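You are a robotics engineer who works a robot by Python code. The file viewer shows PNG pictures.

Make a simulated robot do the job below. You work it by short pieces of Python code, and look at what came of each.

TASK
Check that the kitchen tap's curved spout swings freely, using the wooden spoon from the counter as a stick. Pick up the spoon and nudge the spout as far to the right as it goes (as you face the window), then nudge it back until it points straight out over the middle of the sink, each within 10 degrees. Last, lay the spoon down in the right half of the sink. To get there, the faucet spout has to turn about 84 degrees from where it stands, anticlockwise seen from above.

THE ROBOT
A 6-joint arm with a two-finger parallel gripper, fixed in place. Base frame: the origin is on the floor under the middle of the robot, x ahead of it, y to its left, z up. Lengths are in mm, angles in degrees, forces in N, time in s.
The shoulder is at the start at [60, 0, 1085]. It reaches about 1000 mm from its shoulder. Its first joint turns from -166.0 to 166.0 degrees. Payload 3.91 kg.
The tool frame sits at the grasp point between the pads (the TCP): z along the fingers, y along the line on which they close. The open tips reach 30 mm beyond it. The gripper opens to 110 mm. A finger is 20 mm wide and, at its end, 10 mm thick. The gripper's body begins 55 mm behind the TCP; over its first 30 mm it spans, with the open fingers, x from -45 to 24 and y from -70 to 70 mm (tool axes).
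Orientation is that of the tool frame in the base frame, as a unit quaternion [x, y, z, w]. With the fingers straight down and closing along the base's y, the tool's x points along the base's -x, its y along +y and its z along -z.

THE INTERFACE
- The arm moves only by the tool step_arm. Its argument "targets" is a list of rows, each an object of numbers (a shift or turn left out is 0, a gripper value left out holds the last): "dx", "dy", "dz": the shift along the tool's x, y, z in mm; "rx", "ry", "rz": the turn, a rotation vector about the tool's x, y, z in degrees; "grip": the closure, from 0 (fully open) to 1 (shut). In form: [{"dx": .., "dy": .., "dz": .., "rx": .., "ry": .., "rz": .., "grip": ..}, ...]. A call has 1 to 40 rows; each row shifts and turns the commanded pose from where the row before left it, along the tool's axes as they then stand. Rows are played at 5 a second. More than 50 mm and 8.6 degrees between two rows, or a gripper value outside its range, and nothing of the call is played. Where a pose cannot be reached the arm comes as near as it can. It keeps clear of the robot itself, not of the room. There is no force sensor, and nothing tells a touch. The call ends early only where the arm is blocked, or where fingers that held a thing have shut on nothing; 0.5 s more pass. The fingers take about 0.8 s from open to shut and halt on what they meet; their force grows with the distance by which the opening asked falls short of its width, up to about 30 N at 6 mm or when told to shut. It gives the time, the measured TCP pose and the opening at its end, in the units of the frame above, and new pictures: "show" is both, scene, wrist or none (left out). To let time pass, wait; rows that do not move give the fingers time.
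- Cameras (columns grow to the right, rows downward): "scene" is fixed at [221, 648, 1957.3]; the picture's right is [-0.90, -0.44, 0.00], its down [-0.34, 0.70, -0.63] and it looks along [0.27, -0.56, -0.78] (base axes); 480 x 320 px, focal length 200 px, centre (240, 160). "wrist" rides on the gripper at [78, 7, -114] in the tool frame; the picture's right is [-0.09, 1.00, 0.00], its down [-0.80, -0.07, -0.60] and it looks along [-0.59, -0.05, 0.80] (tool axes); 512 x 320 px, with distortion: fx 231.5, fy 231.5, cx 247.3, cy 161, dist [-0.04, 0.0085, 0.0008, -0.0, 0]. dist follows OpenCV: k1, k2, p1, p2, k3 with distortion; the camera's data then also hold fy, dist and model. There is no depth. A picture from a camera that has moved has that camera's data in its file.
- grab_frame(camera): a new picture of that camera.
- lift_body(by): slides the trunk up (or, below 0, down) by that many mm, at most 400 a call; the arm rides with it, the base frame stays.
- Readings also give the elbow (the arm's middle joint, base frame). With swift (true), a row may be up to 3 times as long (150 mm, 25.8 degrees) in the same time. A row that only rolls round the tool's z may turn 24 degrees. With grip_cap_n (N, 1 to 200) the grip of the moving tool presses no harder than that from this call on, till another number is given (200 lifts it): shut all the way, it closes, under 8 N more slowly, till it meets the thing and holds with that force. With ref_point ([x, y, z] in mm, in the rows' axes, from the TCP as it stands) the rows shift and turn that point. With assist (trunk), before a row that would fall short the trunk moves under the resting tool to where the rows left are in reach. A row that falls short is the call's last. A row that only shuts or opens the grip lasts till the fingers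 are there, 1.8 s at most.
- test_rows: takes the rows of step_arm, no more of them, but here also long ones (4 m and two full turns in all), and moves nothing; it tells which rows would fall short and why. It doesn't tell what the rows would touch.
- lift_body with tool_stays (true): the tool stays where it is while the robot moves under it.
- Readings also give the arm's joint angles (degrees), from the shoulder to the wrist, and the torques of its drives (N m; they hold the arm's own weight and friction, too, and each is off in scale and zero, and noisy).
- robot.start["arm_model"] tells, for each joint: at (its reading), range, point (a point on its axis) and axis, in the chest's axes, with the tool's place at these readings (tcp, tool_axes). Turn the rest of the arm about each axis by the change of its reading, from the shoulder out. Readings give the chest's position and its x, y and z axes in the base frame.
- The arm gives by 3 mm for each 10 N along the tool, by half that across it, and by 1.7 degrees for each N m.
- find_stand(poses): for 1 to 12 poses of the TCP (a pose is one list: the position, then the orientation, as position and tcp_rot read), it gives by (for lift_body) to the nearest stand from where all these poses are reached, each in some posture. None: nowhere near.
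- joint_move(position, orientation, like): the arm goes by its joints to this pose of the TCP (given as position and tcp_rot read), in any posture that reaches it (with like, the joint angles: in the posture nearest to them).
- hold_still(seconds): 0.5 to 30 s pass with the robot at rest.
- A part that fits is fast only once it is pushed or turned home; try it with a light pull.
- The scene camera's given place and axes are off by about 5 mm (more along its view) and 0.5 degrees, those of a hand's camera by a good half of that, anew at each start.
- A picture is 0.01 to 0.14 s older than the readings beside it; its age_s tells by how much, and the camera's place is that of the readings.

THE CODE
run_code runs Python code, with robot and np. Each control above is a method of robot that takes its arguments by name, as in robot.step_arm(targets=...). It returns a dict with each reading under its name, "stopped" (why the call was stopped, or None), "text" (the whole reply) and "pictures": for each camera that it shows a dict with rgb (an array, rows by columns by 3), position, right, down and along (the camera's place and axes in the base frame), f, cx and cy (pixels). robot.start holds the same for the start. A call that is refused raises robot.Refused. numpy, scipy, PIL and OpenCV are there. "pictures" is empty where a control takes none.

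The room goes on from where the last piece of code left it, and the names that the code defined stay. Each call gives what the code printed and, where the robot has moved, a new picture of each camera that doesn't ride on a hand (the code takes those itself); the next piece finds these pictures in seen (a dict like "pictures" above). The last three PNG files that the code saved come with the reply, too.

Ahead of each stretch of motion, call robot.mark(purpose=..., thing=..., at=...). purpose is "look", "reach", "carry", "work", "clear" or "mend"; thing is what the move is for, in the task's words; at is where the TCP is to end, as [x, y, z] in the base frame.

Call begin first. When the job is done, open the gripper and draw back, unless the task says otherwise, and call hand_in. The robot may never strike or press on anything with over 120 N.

Request:
begin()

```text
The code runs in /workdir/runs/start0.
time_s: 0.0
position: [-18.1, -437.0, 1408.8]
tcp_rot: [0.0, 1.0, 0.001, 0.001]
gripper_width: 110.2
joint angles: [91.7, 18.9, 0.0, 46.2, 0.0, 114.9, -91.7]
joint torques: [0.13, -13.84, -0.27, -8.83, -0.82, 0.1, -0.01]
elbow: [58.2, -92.6, 1507.1]
trunk travel left (down, up): [-500.0, 40.0]
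chest position: [-0.5, -2.4, 1085.7]
chest axes: [[1.0, 0.0002, 0.0006], [-0.0002, 1.0, 0.0013], [-0.0006, -0.0013, 1.0]]
at 0 s; pictures: scene
```

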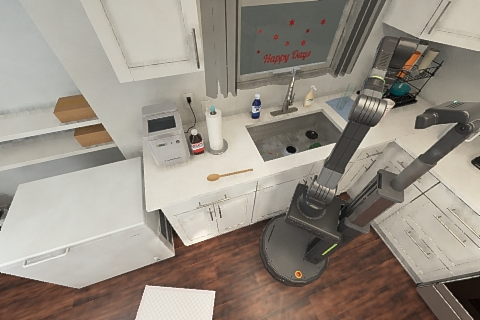

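```python
import cv2, json
from PIL import Image
print({k:v for k,v in robot.start.items() if k not in('pictures','text')})
s=robot.grab_frame(camera='scene')['pictures']['scene']
w=robot.grab_frame(camera='wrist')['pictures']['wrist']
print({k:v for k,v in s.items() if k!='rgb'});print({k:v for k,v in w.items() if k!='rgb'})
def save(p,name,box=None,k=3):
    im=Image.fromarray(np.asarray(p['rgb']).astype(np.uint8))
    if box: im=im.crop(box)
    im.resize((im.width*k,im.height*k),Image.BICUBIC).save(name)
save(s,'a.png',k=3);save(s,'b.png',(190,50,370,200),7);save(w,'c.png',k=3)
s0=s;w0=w
```

```text
{'stopped': None, 'time_s': 0.0, 'position': [-18.1, -437.0, 1408.8], 'tcp_rot': [0.0, 1.0, 0.001, 0.001], 'gripper_width': 110.2, 'joint angles': [91.7, 18.9, 0.0, 46.2, 0.0, 114.9, -91.7], 'joint torques': [0.13, -13.84, -0.27, -8.83, -0.82, 0.1, -0.01], 'elbow': [58.2, -92.6, 1507.1], 'trunk travel left (down, up)': [-500.0, 40.0], 'chest position': [-0.5, -2.4, 1085.7], 'chest axes': [[1.0, 0.0002, 0.0006], [-0.0002, 1.0, 0.0013], [-0.0006, -0.0013, 1.0]], 'arm_model': {'at': [91.71, 18.86, 0.0, 46.17, -0.01, 114.94, -91.7], 'range': [[-164.0, 164.0], [-84.0, 118.0], [0.0, 0.0], [2.0, 152.0], [-164.0, 164.0], [-115.0, 115.0], [-172.0, 172.0]], 'point': [[60.6, 1.2, -179.9], [60.7, 1.4, 0.1], [59.5, -40.1, 122.2], [58.2, -89.7, 423.3], [54.5, -215.2, 426.7], [-17.2, -434.9, 530.4], [-17.2, -435.0, 460.4]], 'axis': [[-0.0006, -0.0013, -1.0], [0.9996, -0.0299, -0.0006], [0.0, 0.0, 0.0], [0.9996, -0.0299, -0.0006], [-0.0268, -0.9056, 0.4233], [0.9996, -0.0299, -0.0007], [-0.0007, -0.0017, -1.0]], 'slides': [False, False, False, False, False, False, False], 'tcp': [-17.3, -435.3, 325.4], 'tool_axes': [[-1.0, 0.0003, 0.0007], [0.0003, 1.0, -0.0017], [-0.0007, -0.0017, -1.0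]]}}
{'position': array([ 221. ,  648. , 1957.3]), 'right': array([-0.9002, -0.4354,  0.    ]), 'down': array([-0.3394,  0.7017, -0.6265]), 'along': array([ 0.2728, -0.564 , -0.7794]), 'f': 199.5, 'cx': 240.0, 'cy': 160.0, 'age_s': 0.095}
{'position': array([ -97.1, -431.8, 1522.5]), 'right': array([8.660e-02, 9.962e-01, 6.000e-04]), 'down': array([ 0.8005, -0.07  ,  0.5954]), 'along': array([ 0.5932, -0.0511, -0.8034]), 'f': 231.5, 'cx': 247.3, 'cy': 161.0, 'fy': 231.5, 'dist': array([-0.04  ,  0.0085,  0.0008, -0.    ,  0.    ]), 'model': 'radial', 'age_s': 0.031}
at 0 s; pictures: a.png, b.png, c.png
```

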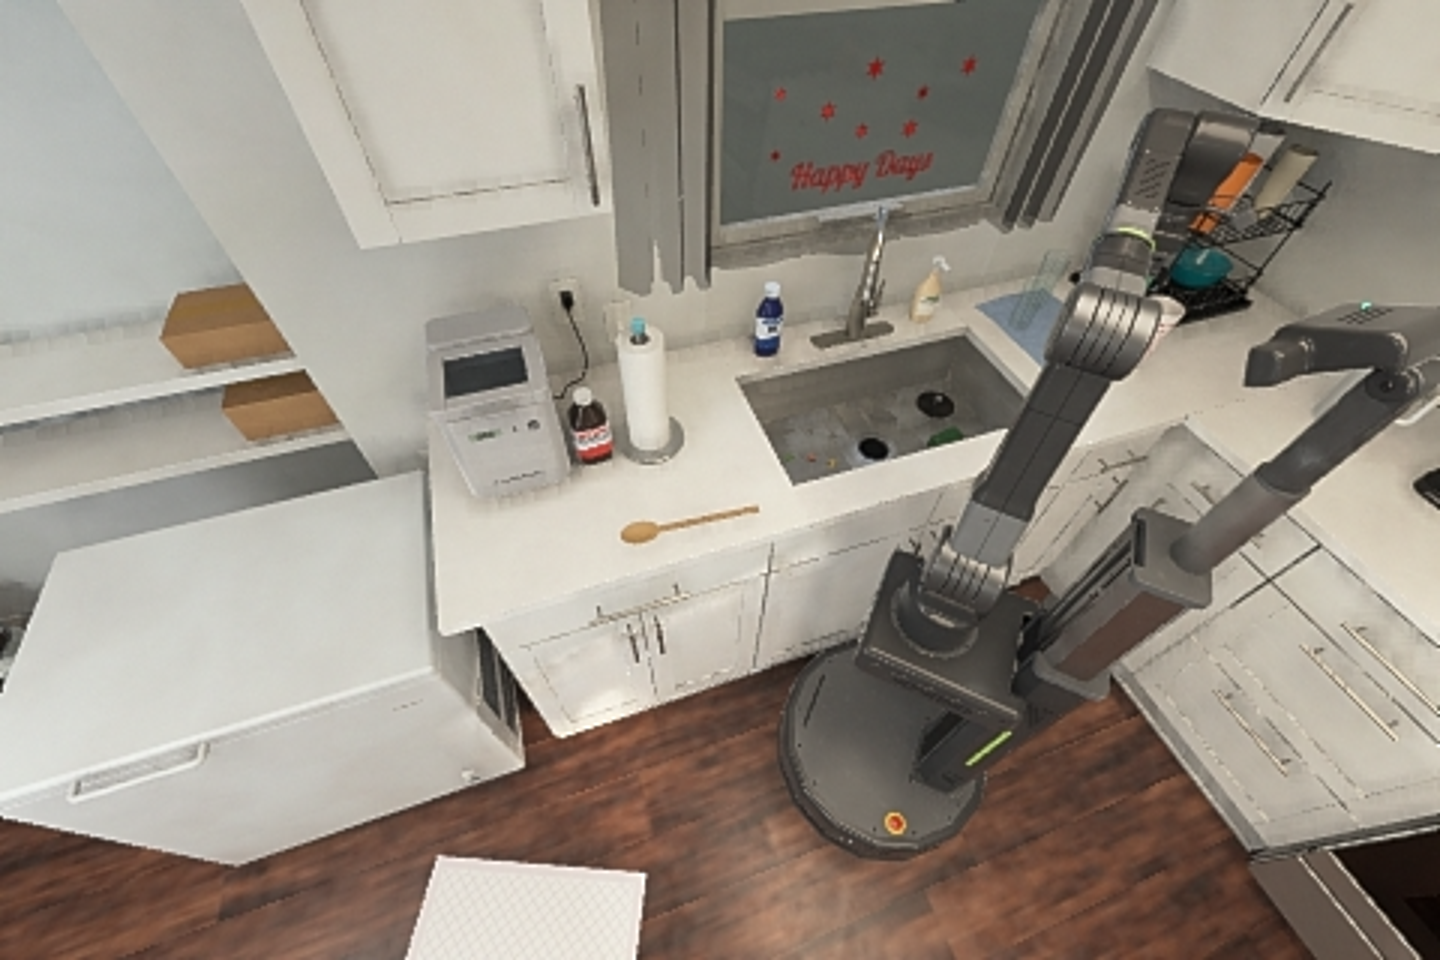

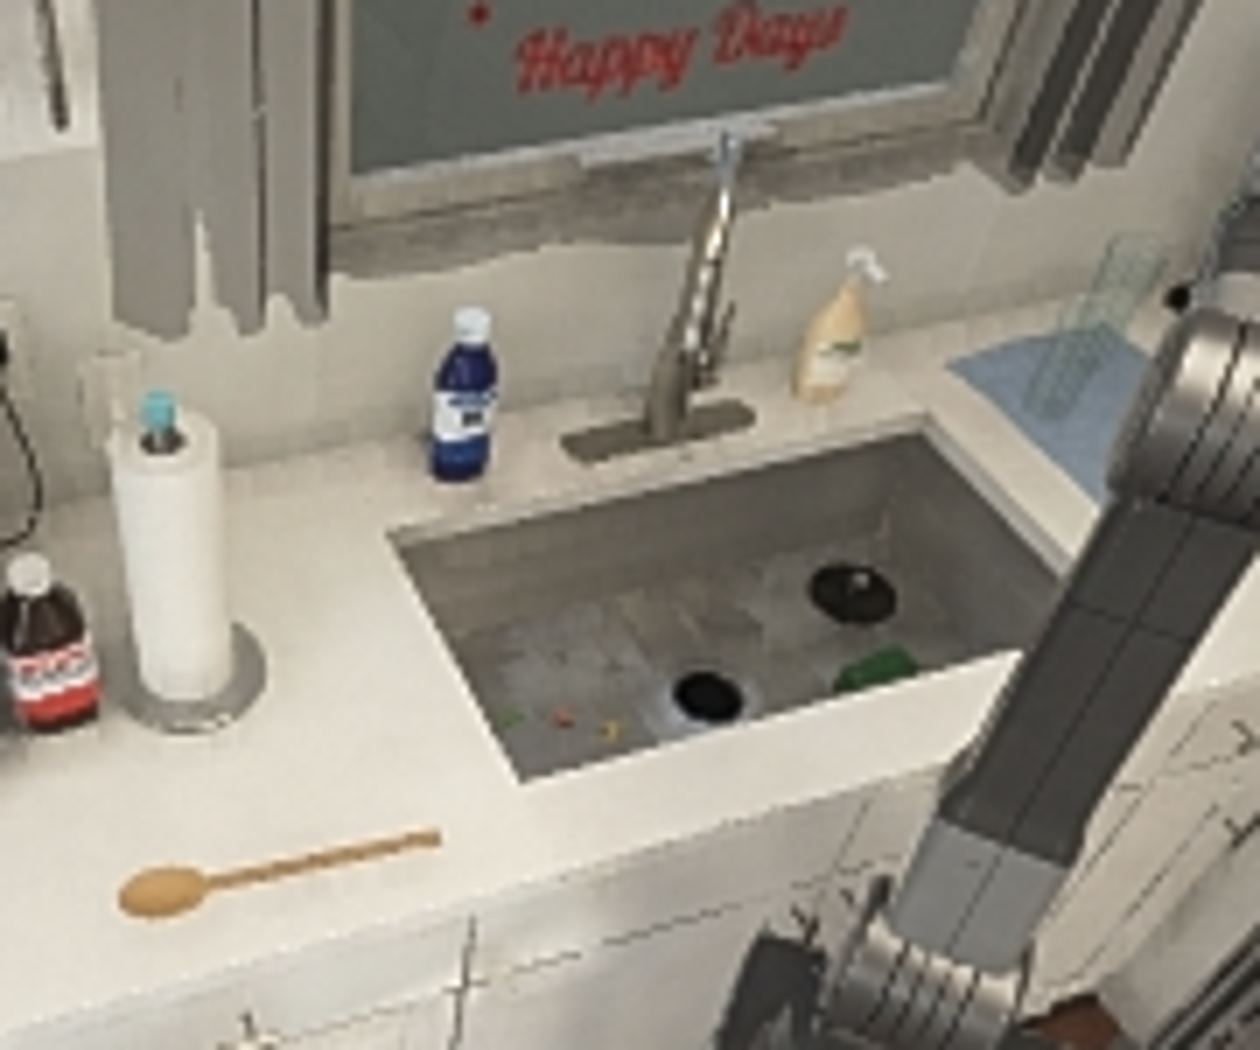

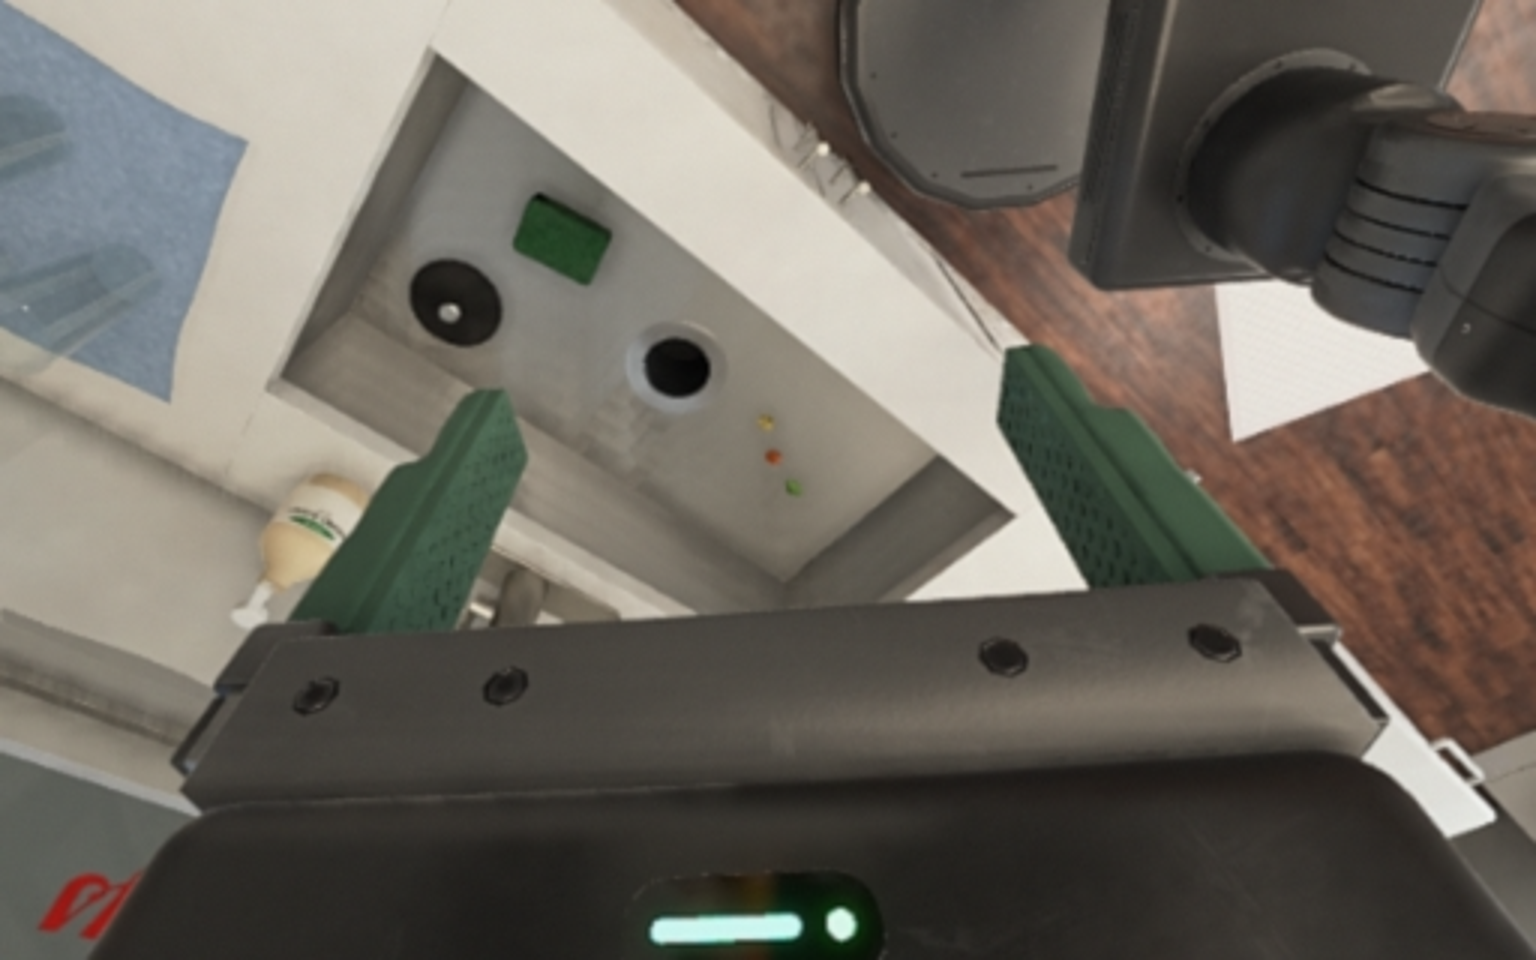

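```python
from scipy.spatial.transform import Rotation as Rot, Slerp
np.set_printoptions(precision=2,suppress=True,linewidth=150)
def K(p): return np.array([[p['f'],0,p['cx']],[0,p.get('fy',p['f']),p['cy']],[0,0,1.]])
def Rc(p): return np.array([p['right'],p['down'],p['along']]).T
def ray(p,uv):
    n=cv2.undistortPoints(np.array([[uv]],float),K(p),np.array(p.get('dist',np.zeros(5)),float))[0,0]
    d=Rc(p)@np.array([n[0],n[1],1]);return np.array(p['position']),d/np.linalg.norm(d)
def proj(p,X):
    X=np.atleast_2d(np.array(X,float));c=(X-p['position'])@Rc(p)
    return cv2.projectPoints(c,np.zeros(3),np.zeros(3),K(p),np.array(p.get('dist',np.zeros(5)),float))[0][:,0]
def onz(p,uv,z):
    o,d=ray(p,uv);return o+d*(z-o[2])/d[2]
def tri(*obs):
    A=np.zeros((3,3));b=np.zeros(3);rs=[ray(p,uv) for p,uv in obs]
    for o,d in rs:
        M=np.eye(3)-np.outer(d,d);A+=M;b+=M@o
    X=np.linalg.solve(A,b);return X,np.array([np.linalg.norm(np.cross(X-o,d)) for o,d in rs])
B=lambda x,y:(190+x/7,50+y/7);C=lambda x,y:(x/3,y/3)
for n,a,b in [('BR',B(925,412),C(268,390)),('FL',B(523,783),C(1016,516)),('drain',B(708,697),C(677,368)),('knob',B(860,579),C(450,312)),('mat',B(946,364),C(171,403)),('red',B(563,718),C(773,457)),('yel',B(611,731),C(765,422)),('green',B(512,716),C(794,488)),('spraytop',B(862,258),C(245,615))]:
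    print(n,*tri((s0,a),(w0,b)))
save(s0,'a.png',(270,60,320,125),16)
save(s0,'b.png',(200,158,262,190),20)
```

```text
BR [ 204.35 -956.3   885.42] [3.63 3.63]
FL [ 429.5  -163.71  912.64] [2.15 2.15]
drain [ 320.22 -554.68  694.61] [2.26 2.26]
knob [ 204.62 -817.74  716.5 ] [0.89 0.89]
mat [  201.64 -1055.83   896.7 ] [6.28 6.28]
red [ 464.64 -436.27  707.1 ] [1.54 1.54]
yel [ 407.06 -443.78  704.78] [1.66 1.66]
green [ 519.03 -408.96  711.69] [1.56 1.56]
spraytop [ 331.05 -926.26 1083.22] [7.52 7.52]
at 0 s; pictures: a.png, b.png
```

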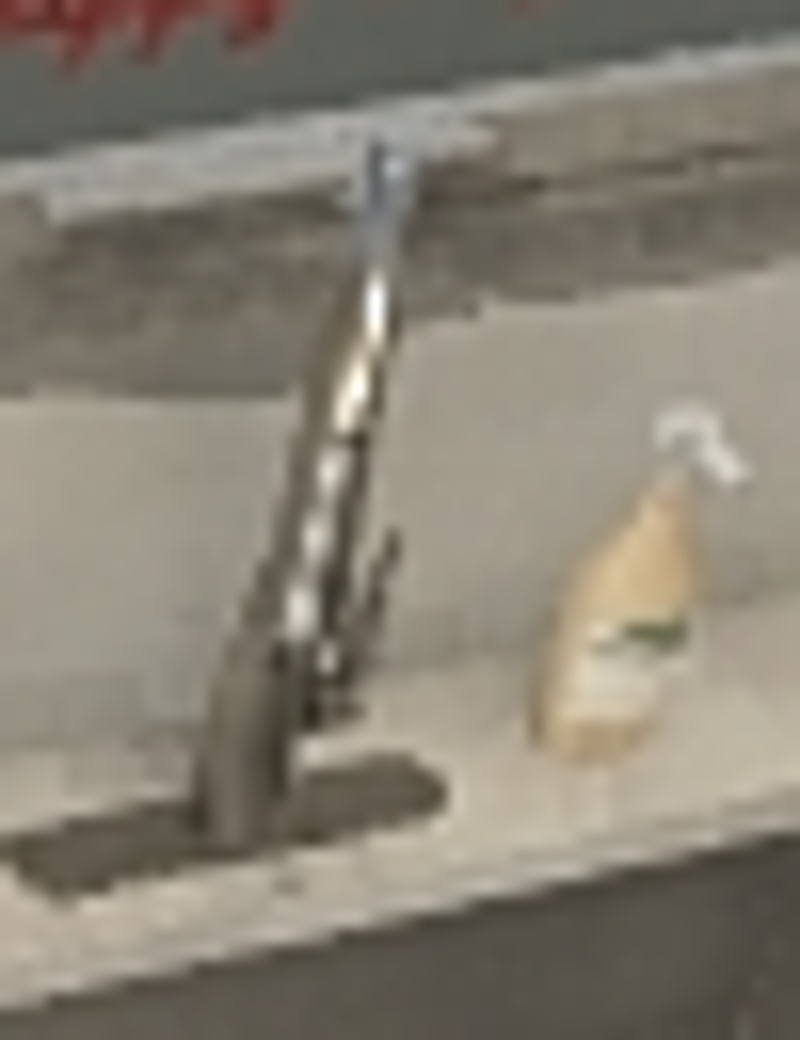

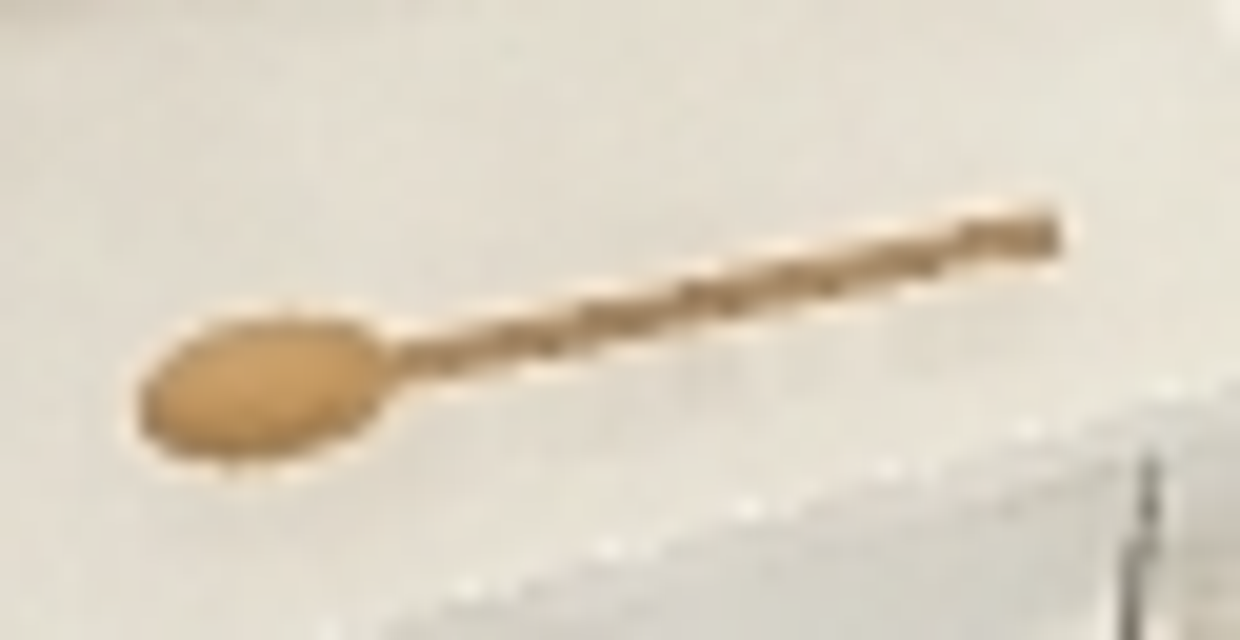

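```python
Z=910
for n,a in [('BL',B(388,535)),('BR',B(925,412)),('FL',B(523,783)),('tapbase',(270+240/16,60+825/16)),('plateL',B(563,447)),('plateR',B(753,412)),('blue',B(458,466)),('spray',B(818,390)),('towel',B(188,675)),('edge1',(440/3,630/3)),('edge2',(980/3,475/3)),('wall1',B(300,455)),('wall2',B(950,320))]:
    print(n,onz(s0,a,Z))
for n,a in [('BR',C(268,390)),('FL',C(1016,516)),('FR',C(432,46)),('tap',C(525,582))]:
    print('w',n,onz(w0,a,Z))
for n,a in [('sp',C(540,194)),('sp',C(611,235)),('sp',C(586,285)),('sp',C(513,245)),('plug',C(455,302))]:
    print('w',n,onz(w0,a,720))
for n,a in [('tip',(138,410)),('neck',(395,365)),('end',(1060,232)),('bowlc',(265,390))]:
    print(n,onz(s0,(200+a[0]/20,158+a[1]/20),Z+8))
def ortho(p,z,x0=-200,x1=1100,y0=-1200,y1=400,k=.7):
    xs=np.arange(x0,x1,1/k);ys=np.arange(y1,y0,-1/k);X,Y=np.meshgrid(xs,ys)
    P=np.stack([X,Y,np.full_like(X,z)],-1).reshape(-1,3)
    c=(P-p['position'])@Rc(p);n=c[:,:2]/np.maximum(c[:,2:],1e-3);d=p.get('dist',np.zeros(5));r2=(n**2).sum(1,keepdims=True)
    uv=(n*(1+d[0]*r2+d[1]*r2**2)*p['f']+[p['cx']-.5,p['cy']-.5]).clip(-1e4,1e4).reshape(*X.shape,2).astype(np.float32)
    return cv2.remap(np.asarray(p['rgb']).astype(np.uint8),uv[...,0],uv[...,1],cv2.INTER_CUBIC)
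Image.fromarray(np.hstack([ortho(s0,Z),ortho(w0,Z)])).save('a.png')
```

```text
BL [ 695.59 -430.31  910.  ]
BR [ 202.65 -914.43  910.  ]
FL [ 431.9  -167.46  910.  ]
tapbase [ 475.03 -742.05  910.  ]
plateL [ 574.23 -660.44  910.  ]
plateR [ 390.3  -823.67  910.  ]
blue [ 672.26 -574.23  910.  ]
spray [ 330.17 -901.39  910.  ]
towel [ 790.03 -149.76  910.  ]
edge1 [901.98 441.72 910.  ]
edge2 [  64.85 -378.79  910.  ]
wall1 [ 847.31 -511.9   910.  ]
wall2 [  212.66 -1124.06   910.  ]
w BR [ 195.92 -939.54  910.  ]
w FL [ 429.22 -162.1   910.  ]
w FR [ -77.56 -669.53  910.  ]
w tap [ 483.15 -750.34  910.  ]
w sp [  78.68 -671.12  720.  ]
w sp [ 130.63 -601.34  720.  ]
w sp [ 186.28 -642.59  720.  ]
w sp [ 131.28 -716.58  720.  ]
w plug [ 192.22 -806.3   720.  ]
tip [705.82 118.49 918.  ]
neck [642.17  68.99 918.  ]
end [474.95 -69.14 918.  ]
bowlc [674.08  94.86 918.  ]
at 0 s; pictures: a.png
```

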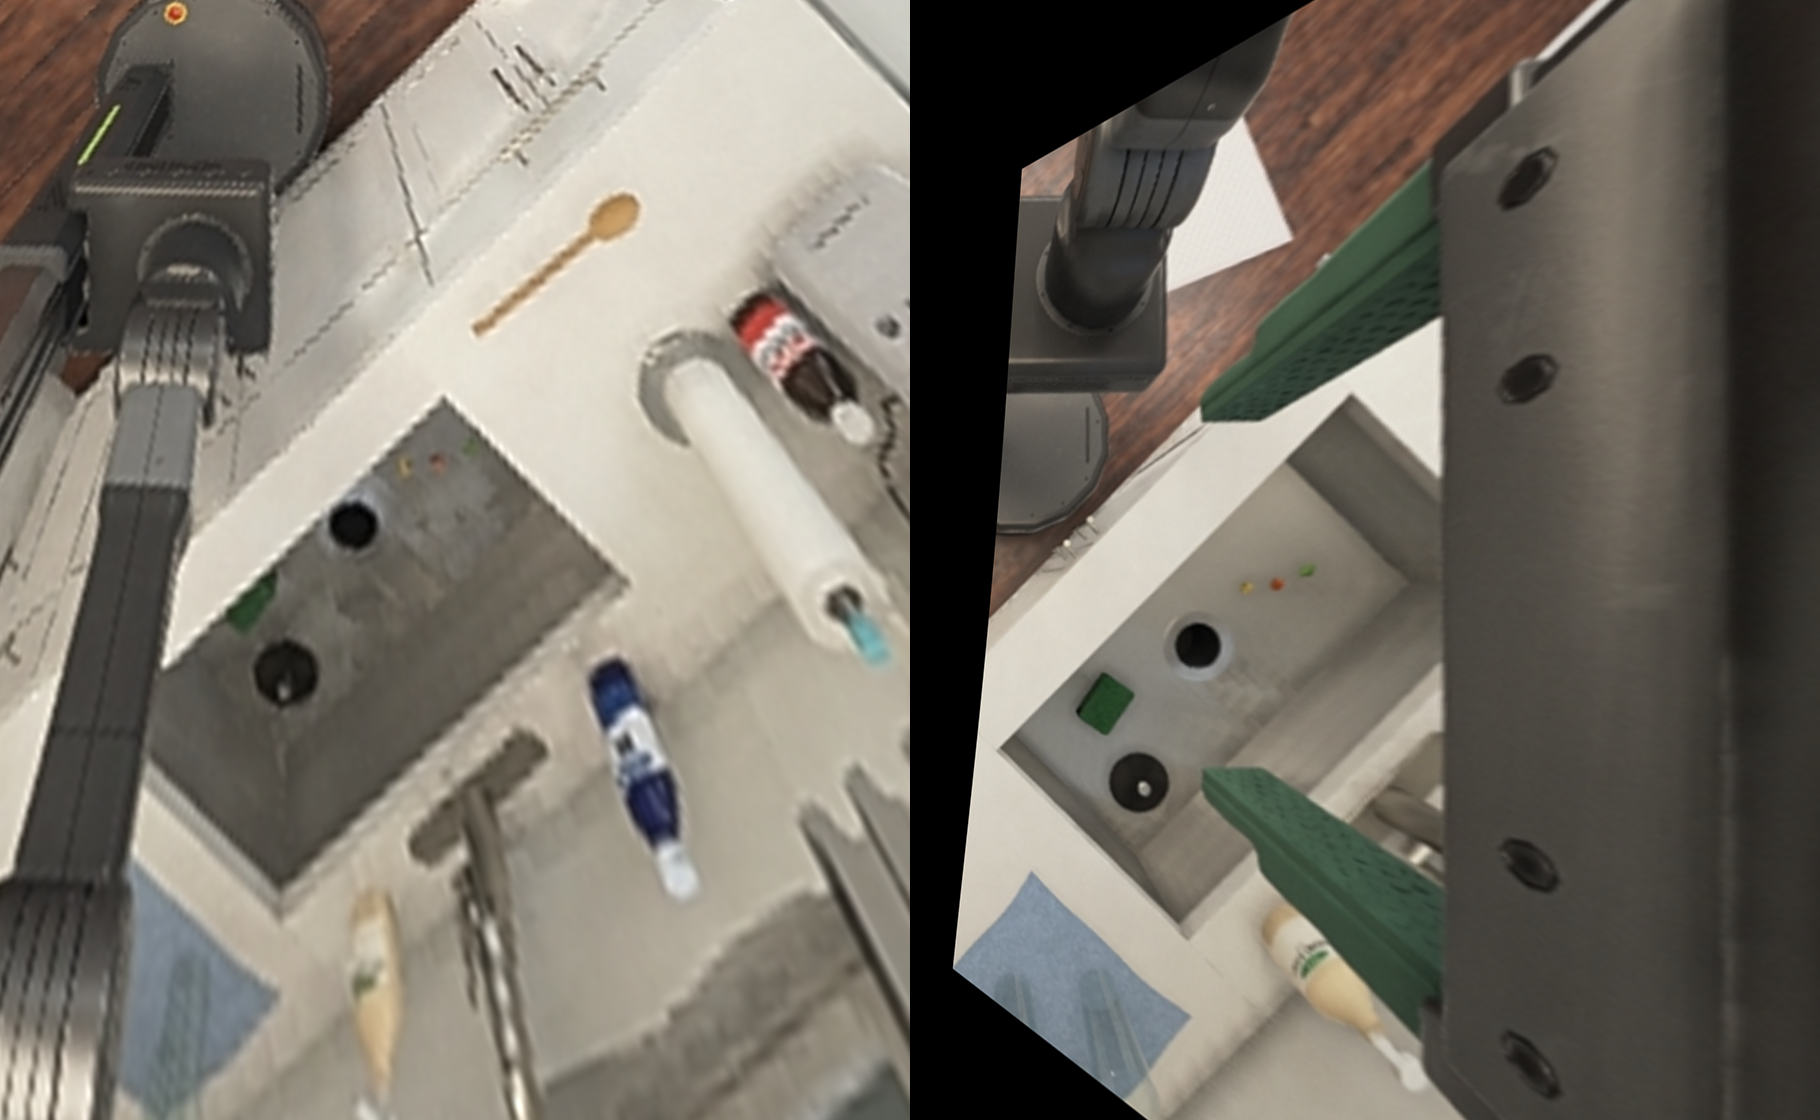

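```python
U=np.array([-1,-1,0])/2**.5;V=np.array([1,-1,0])/2**.5
uv=lambda P:np.array([np.dot(P,U),np.dot(P,V),P[2]])
xy=lambda u,v,z:u*U+v*V+np.array([0,0,z])
R0=Rot.from_quat([0,1,0,0])
def RR(yaw,tilt=0): return Rot.from_euler('z',yaw,degrees=True)*Rot.from_euler('y',-tilt,degrees=True)*R0
cur=[np.array(robot.start['position']),Rot.from_quat(robot.start['tcp_rot'])]
camP=cur[1].inv().apply(w0['position']-cur[0]);camR=cur[1].inv().as_matrix()@Rc(w0)
def vcam(P,R):
    M=R.as_matrix()@camR;d=dict(w0);d.update(position=np.array(P)+R.apply(camP),right=M[:,0],down=M[:,1],along=M[:,2]);return d
from scipy.interpolate import PchipInterpolator
def plan(wps,step=38,astep=6.5,start=None,ramp=2.0):
    st=start or cur
    Ps=np.array([st[0]]+[np.array(w[0],float) for w in wps]);Rs=[st[1]]+[w[1] for w in wps]
    rv=np.array([(r*Rs[0].inv()).as_rotvec(degrees=True) for r in Rs])
    c=np.r_[0,np.cumsum([max(np.linalg.norm(Ps[i+1]-Ps[i])/step,np.linalg.norm(rv[i+1]-rv[i])/astep,1e-3) for i in range(len(wps))])]
    f=PchipInterpolator(c,np.c_[Ps,rv]);t=np.linspace(0,c[-1],1500);Q=f(t);d=np.diff(Q,axis=0)
    L=np.r_[0,np.cumsum(np.maximum(np.linalg.norm(d[:,:3],axis=1)/step,np.linalg.norm(d[:,3:],axis=1)/astep))]
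    n=1
    while True:
        i=np.arange(n);v=np.minimum(1,np.minimum(i+1,n-i)/(ramp+1))
        if v.sum()>=L[-1]:break
        n+=1
    Q=f(np.interp(np.cumsum(v)/v.sum()*L[-1],L,t))
    return [(q[:3],Rot.from_rotvec(q[3:],degrees=True)*Rs[0]) for q in Q]
def rows_of(poses,grip=None,start=None):
    P,R=start or cur;rows=[]
    for i,(p,r) in enumerate(poses):
        d=R.inv().apply(p-P);a=(R.inv()*r).as_rotvec(degrees=True)
        row=dict(zip(['dx','dy','dz','rx','ry','rz'],map(float,np.r_[d,a])))
        if grip is not None: row['grip']=float(grip[0]+(grip[1]-grip[0])*(i+1)/len(poses))
        rows.append(row);P,R=p,r
    return rows
log=[]
def run(poses,grip=None,show='wrist',**k):
    r=robot.step_arm(targets=rows_of(poses,grip),show=show,**k)
    P=np.array(r['position']);R=Rot.from_quat(r['tcp_rot'])
    print('stopped',r['stopped'],'pos',P,'err',P-poses[-1][0],(R*poses[-1][1].inv()).as_rotvec(degrees=True),'w',r['gripper_width'],'\n q',r['joint angles'],'tq',r['joint torques'],'chest',r['chest position'])
    cur[:]=[P,R] if r['stopped'] else list(poses[-1])
    log.append(r);return r
T=np.array([481,-748,910.])
print('cab',uv(onz(s0,(610/3,210/3),1400)),uv(onz(s0,(360/3,250/3),1400)))
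def onplane(p,px,P0,n):
    o,d=ray(p,px);return o+d*np.dot(P0-o,n)/np.dot(d,n)
e=lambda a:np.array([np.cos(np.radians(a)),np.sin(np.radians(a)),0])
for r_ in (150,200,230):
    print(r_,'top',onplane(s0,(270+385/16,60+140/16),T+e(105)*r_*.4,e(105)),'head',onplane(s0,(270+315/16,60+660/16),T+e(105)*r_,e(105)))
print('toweltop',onplane(s0,B(158,392),np.array([790,-150,0]),e(125)))
pts=[T,T+[0,0,300],T+e(108)*100+[0,0,400],T+e(108)*200+[0,0,300],T+e(108)*200+[0,0,200],[475,-69,918],[706,118,918]]
for P,y in [((200,-410,1409),5),((270,-390,1409),8),((330,-360,1409),10),((370,-320,1400),12)]:
    print(P,proj(vcam(P,RR(y)),pts).round().tolist())
```

```text
cab [-448.55  802.21 1400.  ] [-887.32  807.52 1400.  ]
150 top [ 466.55 -689.76 1299.93] head [ 432.83 -605.62 1108.94]
200 top [ 462.93 -670.02 1309.63] head [ 424.46 -556.09 1142.45]
230 top [ 460.75 -658.18 1315.45] head [ 419.44 -526.38 1162.56]
toweltop [ 785.02 -153.49 1253.1 ]
(200, -410, 1409) [[138.0, 137.0], [83.0, 211.0], [98.0, 246.0], [169.0, 190.0], [181.0, 159.0], [360.0, 137.0], [392.0, 192.0]]
(270, -390, 1409) [[119.0, 110.0], [47.0, 178.0], [55.0, 211.0], [143.0, 155.0], [161.0, 127.0], [355.0, 121.0], [385.0, 183.0]]
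(330, -360, 1409) [[99.0, 84.0], [6.0, 144.0], [3.0, 171.0], [112.0, 118.0], [137.0, 94.0], [348.0, 104.0], [378.0, 173.0]]
(370, -320, 1400) [[74.0, 62.0], [-48.0, 113.0], [-71.0, 136.0], [69.0, 86.0], [106.0, 66.0], [338.0, 92.0], [367.0, 168.0]]
at 0 s; pictures: none, as the robot has not moved
```

```python
robot.mark(purpose='reach',thing='wooden spoon',at=[540,-15,942])
r=run(plan([((140,-425,1409),RR(3)),((280,-380,1409),RR(7))]),grip=(0,0.2))
w1=r['pictures']['wrist'];w1=robot.grab_frame(camera='wrist')['pictures']['wrist']
save(w1,'a.png',k=3);save(w1,'b.png',(0,70,200,220),7)
```

```text
stopped None pos [ 280.1 -380.4 1409.5] err [ 0.1 -0.4  0.5] [-0.01  0.23 -0.23] w 87.1 
 q [51.3, 18.0, 0.0, 47.3, -0.2, 114.7, -58.2] tq [-0.06, -13.14, -0.31, -9.04, -0.81, 0.03, 0.06] chest [0.8, -1.2, 1085.3]
at 4 s; pictures: scene, a.png, b.png
```

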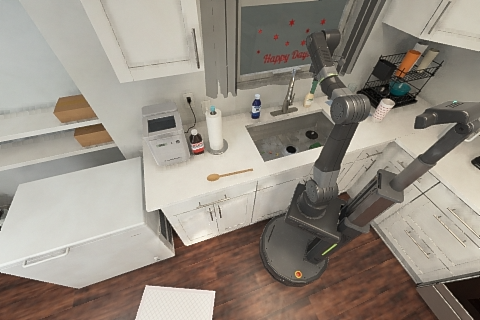

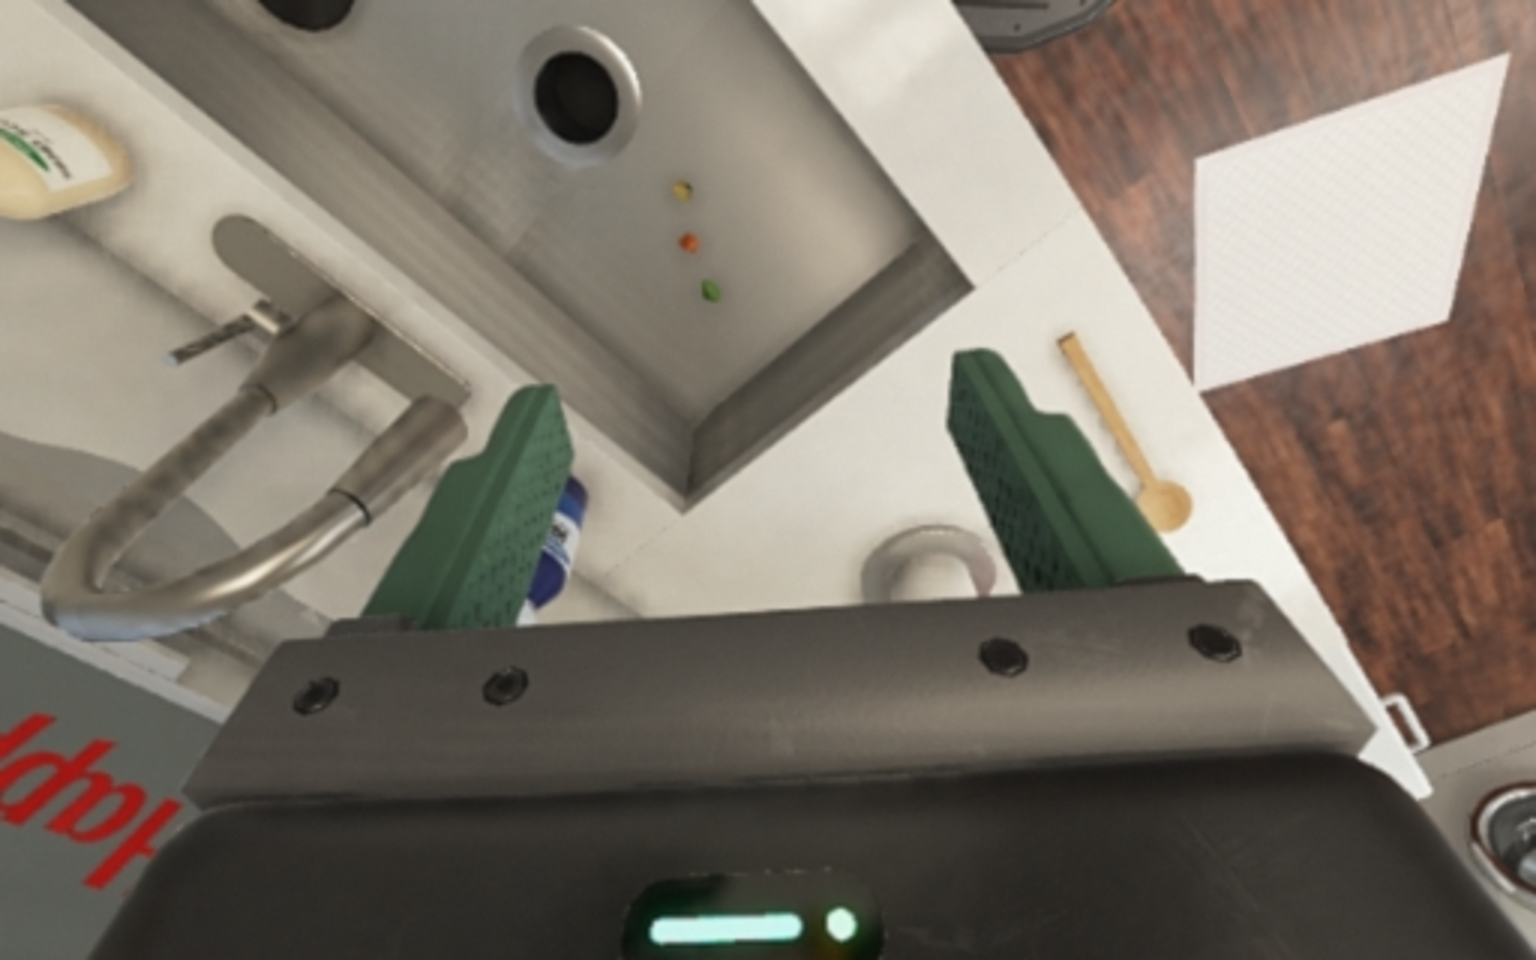

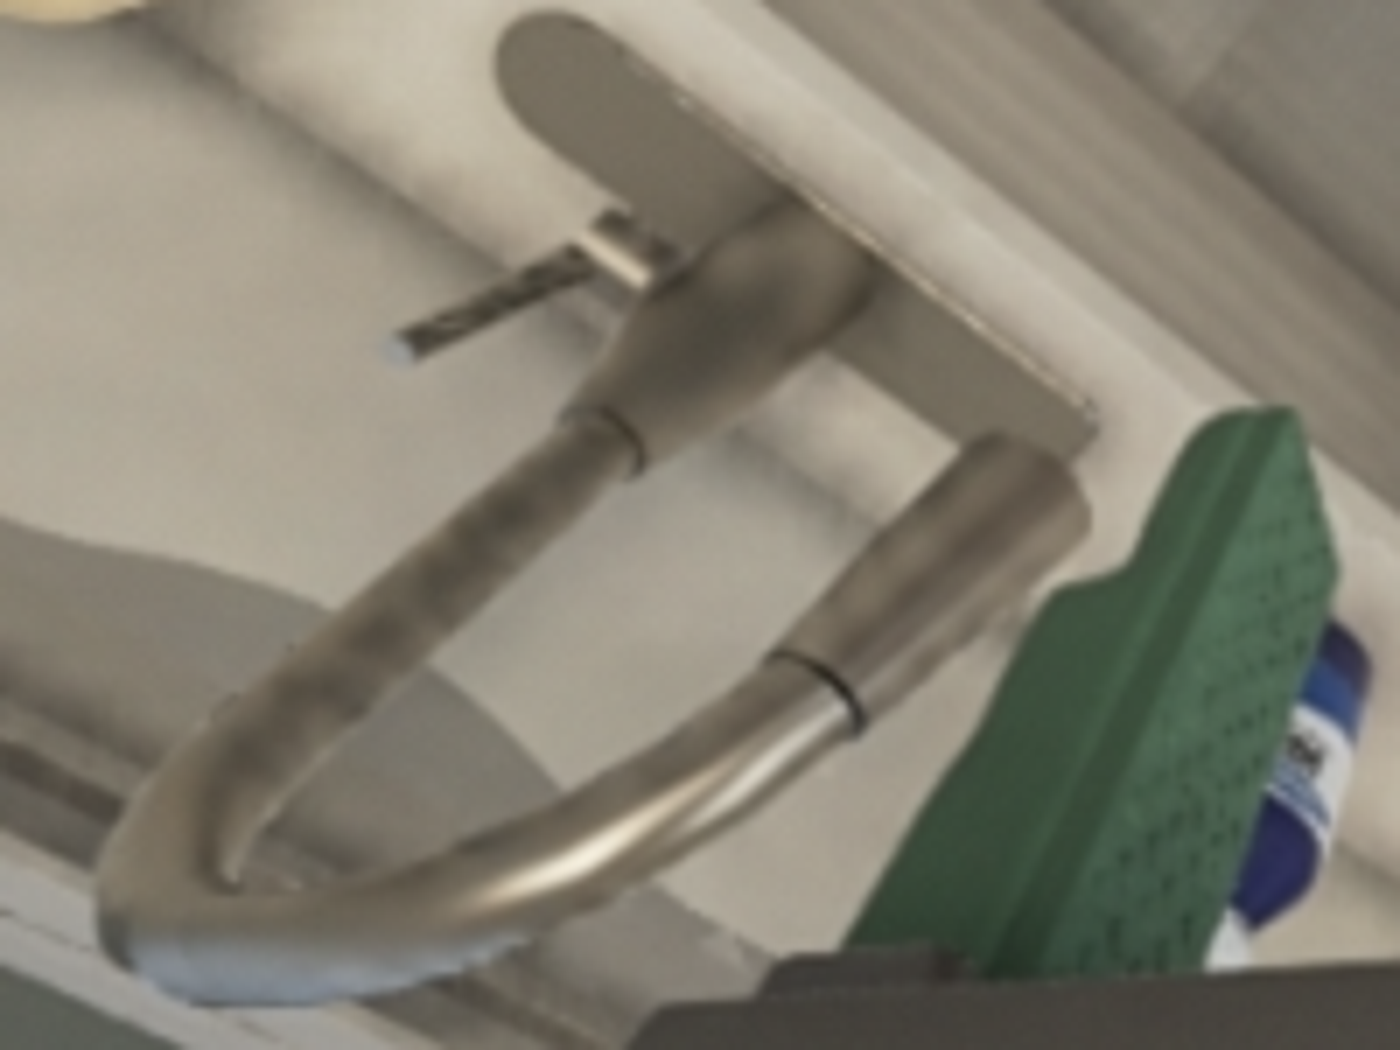

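```python
s1=seen['scene']
D=lambda x,y:(x/7,70+y/7);E=lambda x,y:(270+x/16,60+y/16);F=lambda x,y:(200+x/20,158+y/20)
for n,a,b in [('FL',C(1016,516),C(975,288)),('red',C(773,457),C(689,243)),('yel',C(765,422),C(682,190)),('green',C(794,488),C(711,291)),('drain',C(677,368),C(577,98)),('rug',C(1234,441),C(1197,391))]:
    print('ww',n,*tri((w0,a),(w1,b)))
for n,a,b in [('FL',B(523,783),C(975,288)),('BL',B(388,535),C(684,514)),('end',F(1060,232),C(1066,338)),('tip',F(138,410),C(1176,531)),('base',E(240,825),D(815,255)),('ring',E(345,437),D(815,697)),('headbot',E(312,650),D(1030,490)),('lever',E(392,535),D(400,347)),('top',E(385,160),D(190,950))]:
    print('sw',n,*tri((s0,a),(w1,b)))
for z in (905,910,915,920): print(z,onz(w1,D(815,255),z+6),uv(onz(w1,D(815,255),z+6)),uv(onz(w1,C(975,288),z)),uv(onz(w1,C(684,514),z)))
```

```text
ww FL [ 420.1  -166.65  920.62] [0.12 0.12]
ww red [ 449.   -435.4   727.36] [0.12 0.12]
ww yel [ 391.38 -442.51  727.34] [0.26 0.26]
ww green [ 504.26 -409.33  729.  ] [0.52 0.52]
ww drain [ 304.72 -549.53  720.83] [0.22 0.22]
ww rug [981.2  765.27  28.24] [0.35 0.35]
sw FL [ 427.24 -163.82  912.76] [4.08 4.08]
sw BL [ 697.16 -432.44  908.83] [1.02 1.02]
sw end [470.7  -67.74 917.7 ] [4.26 4.26]
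sw tip [695.44 126.42 928.99] [4.91 4.91]
sw base [ 475.62 -750.01  903.27] [1.09 1.09]
sw ring [ 439.39 -588.15 1228.43] [2.16 2.16]
sw headbot [ 431.09 -564.79 1144.22] [4.18 4.18]
sw lever [ 443.96 -809.84 1050.84] [0.31 0.31]
sw top [ 469.   -709.5  1284.79] [2.67 2.67]
905 [ 471.07 -744.86  911.  ] [193.6  859.79 911.  ] [-187.27  414.85  905.  ] [-189.81  802.3   905.  ]
910 [ 468.86 -741.89  916.  ] [193.06 856.13 916.  ] [-184.72  414.84  910.  ] [-187.24  799.14  910.  ]
915 [ 466.66 -738.93  921.  ] [192.52 852.48 921.  ] [-182.17  414.82  915.  ] [-184.67  795.99  915.  ]
920 [ 464.46 -735.96  926.  ] [191.98 848.82 926.  ] [-179.62  414.8   920.  ] [-182.1   792.84  920.  ]
at 4 s; pictures: none, as the robot has not moved
```

```python
ps=plan([((440,-190,1260),RR(24)),((527,-20,1045),RR(40))])
print(robot.test_rows(targets=rows_of(ps))['text'])
robot.mark(purpose='reach',thing='wooden spoon',at=[530,-17,944])
r=run(ps,grip=(0.2,0.55),show='none')
w2=robot.grab_frame(camera='wrist')['pictures']['wrist']
save(w2,'a.png',k=3)
```

```text
every row is in reach
stopped None pos [ 525.9  -22.1 1044.2] err [-1.1 -2.1 -0.8] [-0.26  0.39 -0.01] w 49.2 
 q [-5.4, 31.3, 0.0, 89.9, -0.2, 59.1, -34.4] tq [-0.03, -16.93, -0.73, -7.28, -0.74, 0.24, 0.0] chest [1.3, 1.0, 1085.9]
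at 8 s; pictures: scene, a.png
```

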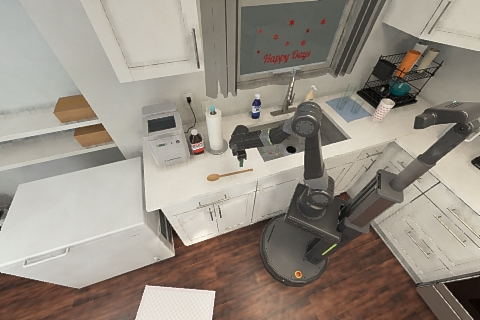

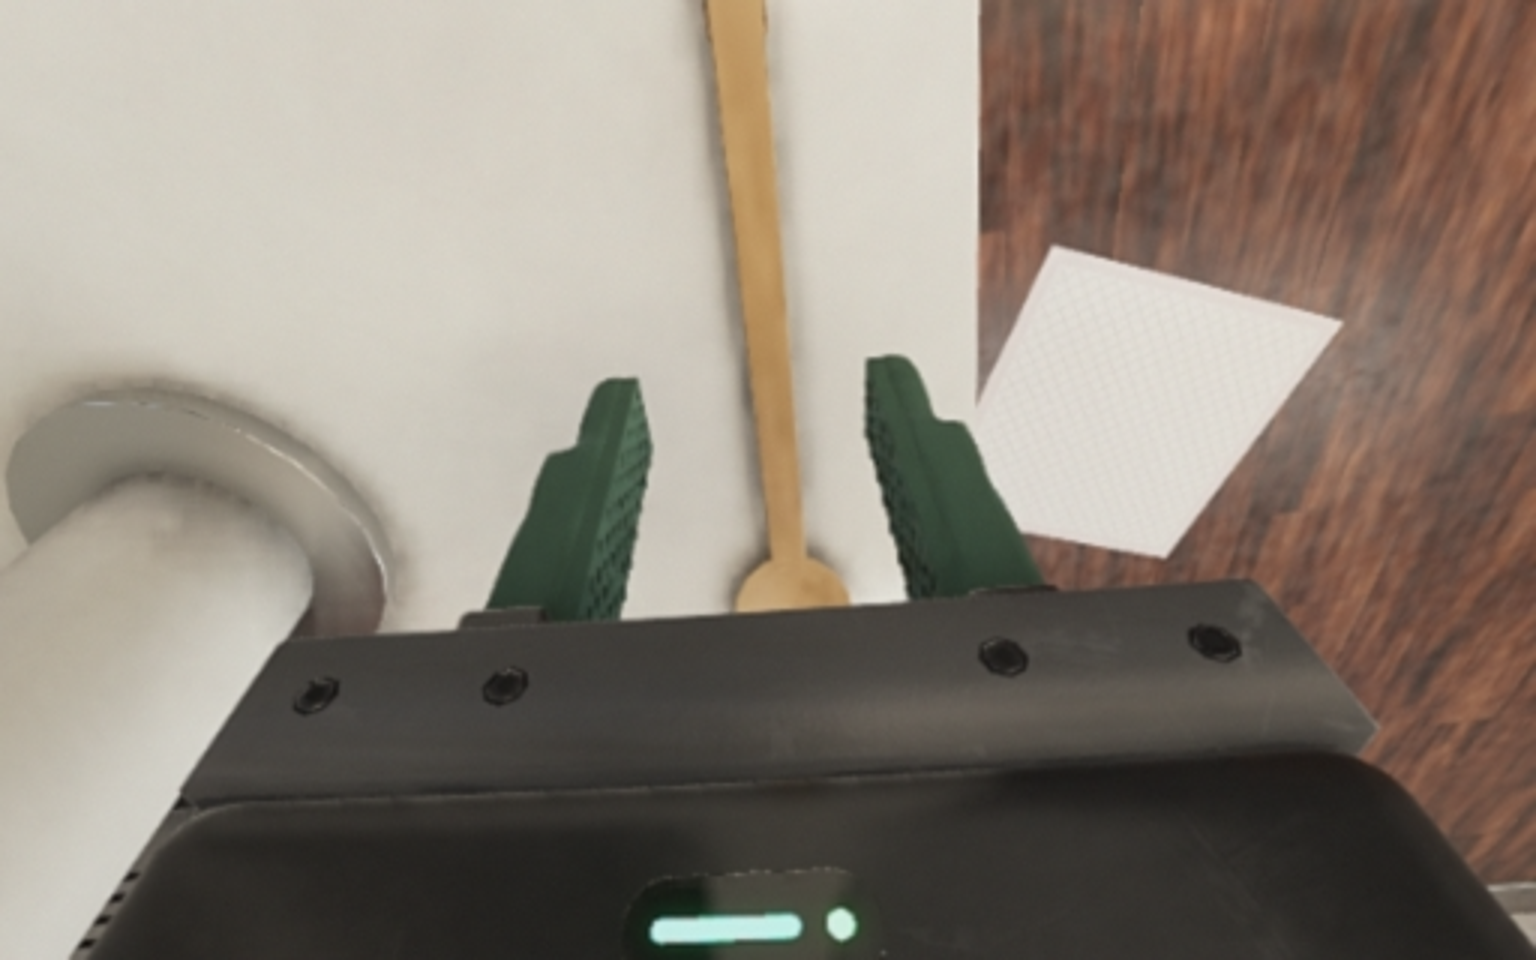

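```python
from scipy.optimize import least_squares
s2=seen['scene']
cams={'s':s0,'0':w0,'1':w1,'2':w2}
obs={
'FL':{'s':B(523,783),'0':C(1016,516),'1':C(975,288)},
'BL':{'s':B(386,534),'1':C(684,514)},
'mat':{'s':B(944,364),'0':C(171,403)},
'red':{'s':B(563,718),'0':C(773,457),'1':C(689,243)},
'yel':{'s':B(611,731),'0':C(765,422),'1':C(682,190)},
'green':{'s':B(512,716),'0':C(794,488),'1':C(711,291)},
'drain':{'s':B(708,697),'0':C(677,368),'1':C(577,98)},
'knob':{'s':B(860,579),'0':C(450,312)},
'rA':{'s':C(437,856),'0':C(1234,441),'1':C(1197,391)},
'rB':{'s':C(646,874),'1':C(1196,159),'2':C(1053,245)},
'rC':{'1':C(1510,53),'2':C(1344,322)},
'rD':{'1':C(1448,320),'2':C(1166,558)},
'neck':{'s':F(395,365),'1':C(1151,484),'2':C(789,560)},
'end':{'s':F(1060,232),'1':C(1066,338)},
'tip':{'s':F(138,410),'1':C(1176,531)},
'ring':{'s':E(345,437),'1':D(815,697)},
'lever':{'s':E(392,535),'1':D(400,347)},
'headbot':{'s':E(312,650),'1':D(1030,490)},
}
def adj(p,x,n=None):
    M=Rc(p);u_,_,v_=np.linalg.svd(M);M=u_@v_
    if n is not None: x=x+n
    M2=M@Rot.from_rotvec(x[3:],degrees=True).as_matrix();d=dict(p);d.update(position=p['position']+M@x[:3],right=M2[:,0],down=M2[:,1],along=M2[:,2]);return d
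toolcam=vcam(np.zeros(3),Rot.identity())
fing=[(-55.1,C(503,390)),(55.1,C(1005,347)),(-43.55,C(555,385)),(43.55,C(953,352)),(-24.6,C(637,378)),(24.6,C(866,358))]
def BA():
    names=list(obs);wk=[k for k in cams if k!='s']
    X0=np.array([tri(*[(cams[k],v) for k,v in obs[n].items()])[0] for n in names])
    nb=12+6*len(wk)
    def unp(x):
        cs={'s':adj(s0,x[:6])}
        for i,k in enumerate(wk): cs[k]=adj(cams[k],x[6:12],x[12+6*i:18+6*i])
        return cs,dict(zip(names,x[nb+3:].reshape(-1,3)))
    def res(x):
        cs,X=unp(x);zc,zr,fx=x[nb:nb+3]
        r=[x[:6]/[4,4,8,.4,.4,.4],x[6:12]/[2.5,2.5,4,.3,.3,.3],x[12:nb]/np.tile([.5,.5,.5,.08,.08,.08],len(wk)),[(zr-8)/6,(fx-8)/2]]
        for n in names:
            for k,v in obs[n].items(): r.append((proj(cs[k],X[n])[0]-v)/(.9 if n in('headbot','tip','ring','lever') else .4))
            if n in('FL','BL','mat','BR','FR'): r.append([(X[n][2]-zc)/1.])
            if n in('rA','rB','rC','rD'): r.append([(X[n][2]-zr)/1.])
        tc=adj(toolcam,x[6:12])
        for y,p in fing: r.append((proj(tc,[fx,y,30])[0]-p)/.8)
        return np.concatenate(r)
    so=least_squares(res,np.r_[np.zeros(nb),910,8,8,X0.ravel()]);x=so.x
    sd=np.sqrt(np.diag(np.linalg.inv(so.jac.T@so.jac)))
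    print('cost',so.cost,len(so.fun)-len(x),'scene',x[:6],'wrist',x[6:12],'z',x[nb:nb+3],sd[nb:nb+3])
    cs,X=unp(x)
    for i,n in enumerate(names): print(n,X[n],uv(X[n]),sd[nb+3+3*i:nb+6+3*i])
    return x,cs,X
xb,cs,X=BA()
for z in (915,922):
  for a,b in [((706,10),(766,10)),((742,300),(786,300)),((771,550),(803,550))]:
    p,q=onz(cs['2'],C(*a),z),onz(cs['2'],C(*b),z);print(z,(p+q)/2,np.linalg.norm(p-q))
save(w1,'a.png',(335,100,415,190),12);save(s2,'b.png',(200,115,280,190),12)
```

```text
cost 12.09582643461928 52 scene [ 1.89  0.97  1.19 -0.05  0.53 -0.73] wrist [-1.17 -3.    6.95  0.13  0.07  0.15] z [916.07   7.35   8.04] [3.25 5.33 1.53]
FL [ 418.62 -167.94  916.12] [-177.26  414.76  916.12] [2.31 1.71 3.14]
BL [ 684.92 -431.32  915.97] [-179.32  789.31  915.97] [3.63 2.01 3.32]
mat [  192.4  -1033.69   916.13] [594.88 866.98 916.13] [3.54 4.33 3.4 ]
red [ 448.33 -434.94  719.51] [ -9.47 624.56 719.51] [3.11 1.82 4.96]
yel [ 390.91 -441.97  719.14] [ 36.1  588.93 719.14] [2.9  1.77 4.88]
green [ 503.23 -409.05  721.67] [-66.6  645.08 721.67] [3.29 1.85 4.95]
drain [ 303.98 -548.77  713.59] [173.09 602.99 713.59] [2.81 2.01 4.98]
knob [ 191.12 -800.02  744.49] [430.56 700.84 744.49] [3.8  4.43 7.48]
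rA [989.63 777.13   7.51] [-1249.29   150.26     7.51] [4.82 5.06 5.42]
rB [456.25 555.52   7.15] [-715.43  -70.2     7.15] [3.28 3.88 5.4 ]
rC [ 241.05 1089.99    7.37] [-941.19 -600.29    7.37] [3.89 6.22 5.41]
rD [ 775.01 1310.79    7.36] [-1474.88  -378.86     7.36] [4.89 7.38 5.43]
neck [623.37  69.77 923.1 ] [-490.13  391.45  923.1 ] [2.45 2.17 2.96]
end [461.69 -73.11 920.4 ] [-274.77  378.16  920.4 ] [2.36 2.13 3.43]
tip [685.34 120.65 926.68] [-569.92  399.29  926.68] [4.67 4.32 5.4 ]
ring [ 428.77 -578.64 1236.9 ] [ 105.98  712.35 1236.9 ] [6.43 5.66 7.62]
lever [ 428.7  -782.74 1072.53] [ 250.34  856.62 1072.53] [ 7.57 13.02 13.95]
headbot [ 422.77 -557.2  1156.65] [  95.06  692.94 1156.65] [5.72 4.76 8.67]
915 [469.63 -64.06 915.  ] 17.06426469548633
915 [535.21  -6.99 915.  ] 15.554043973092407
915 [624.49  70.28 915.  ] 14.467343093924313
922 [469.48 -64.12 922.  ] 16.558039903041628
922 [533.12  -8.74 922.  ] 15.092621062555976
922 [619.75  66.24 922.  ] 14.038158017060953
at 8 s; pictures: a.png, b.png
```

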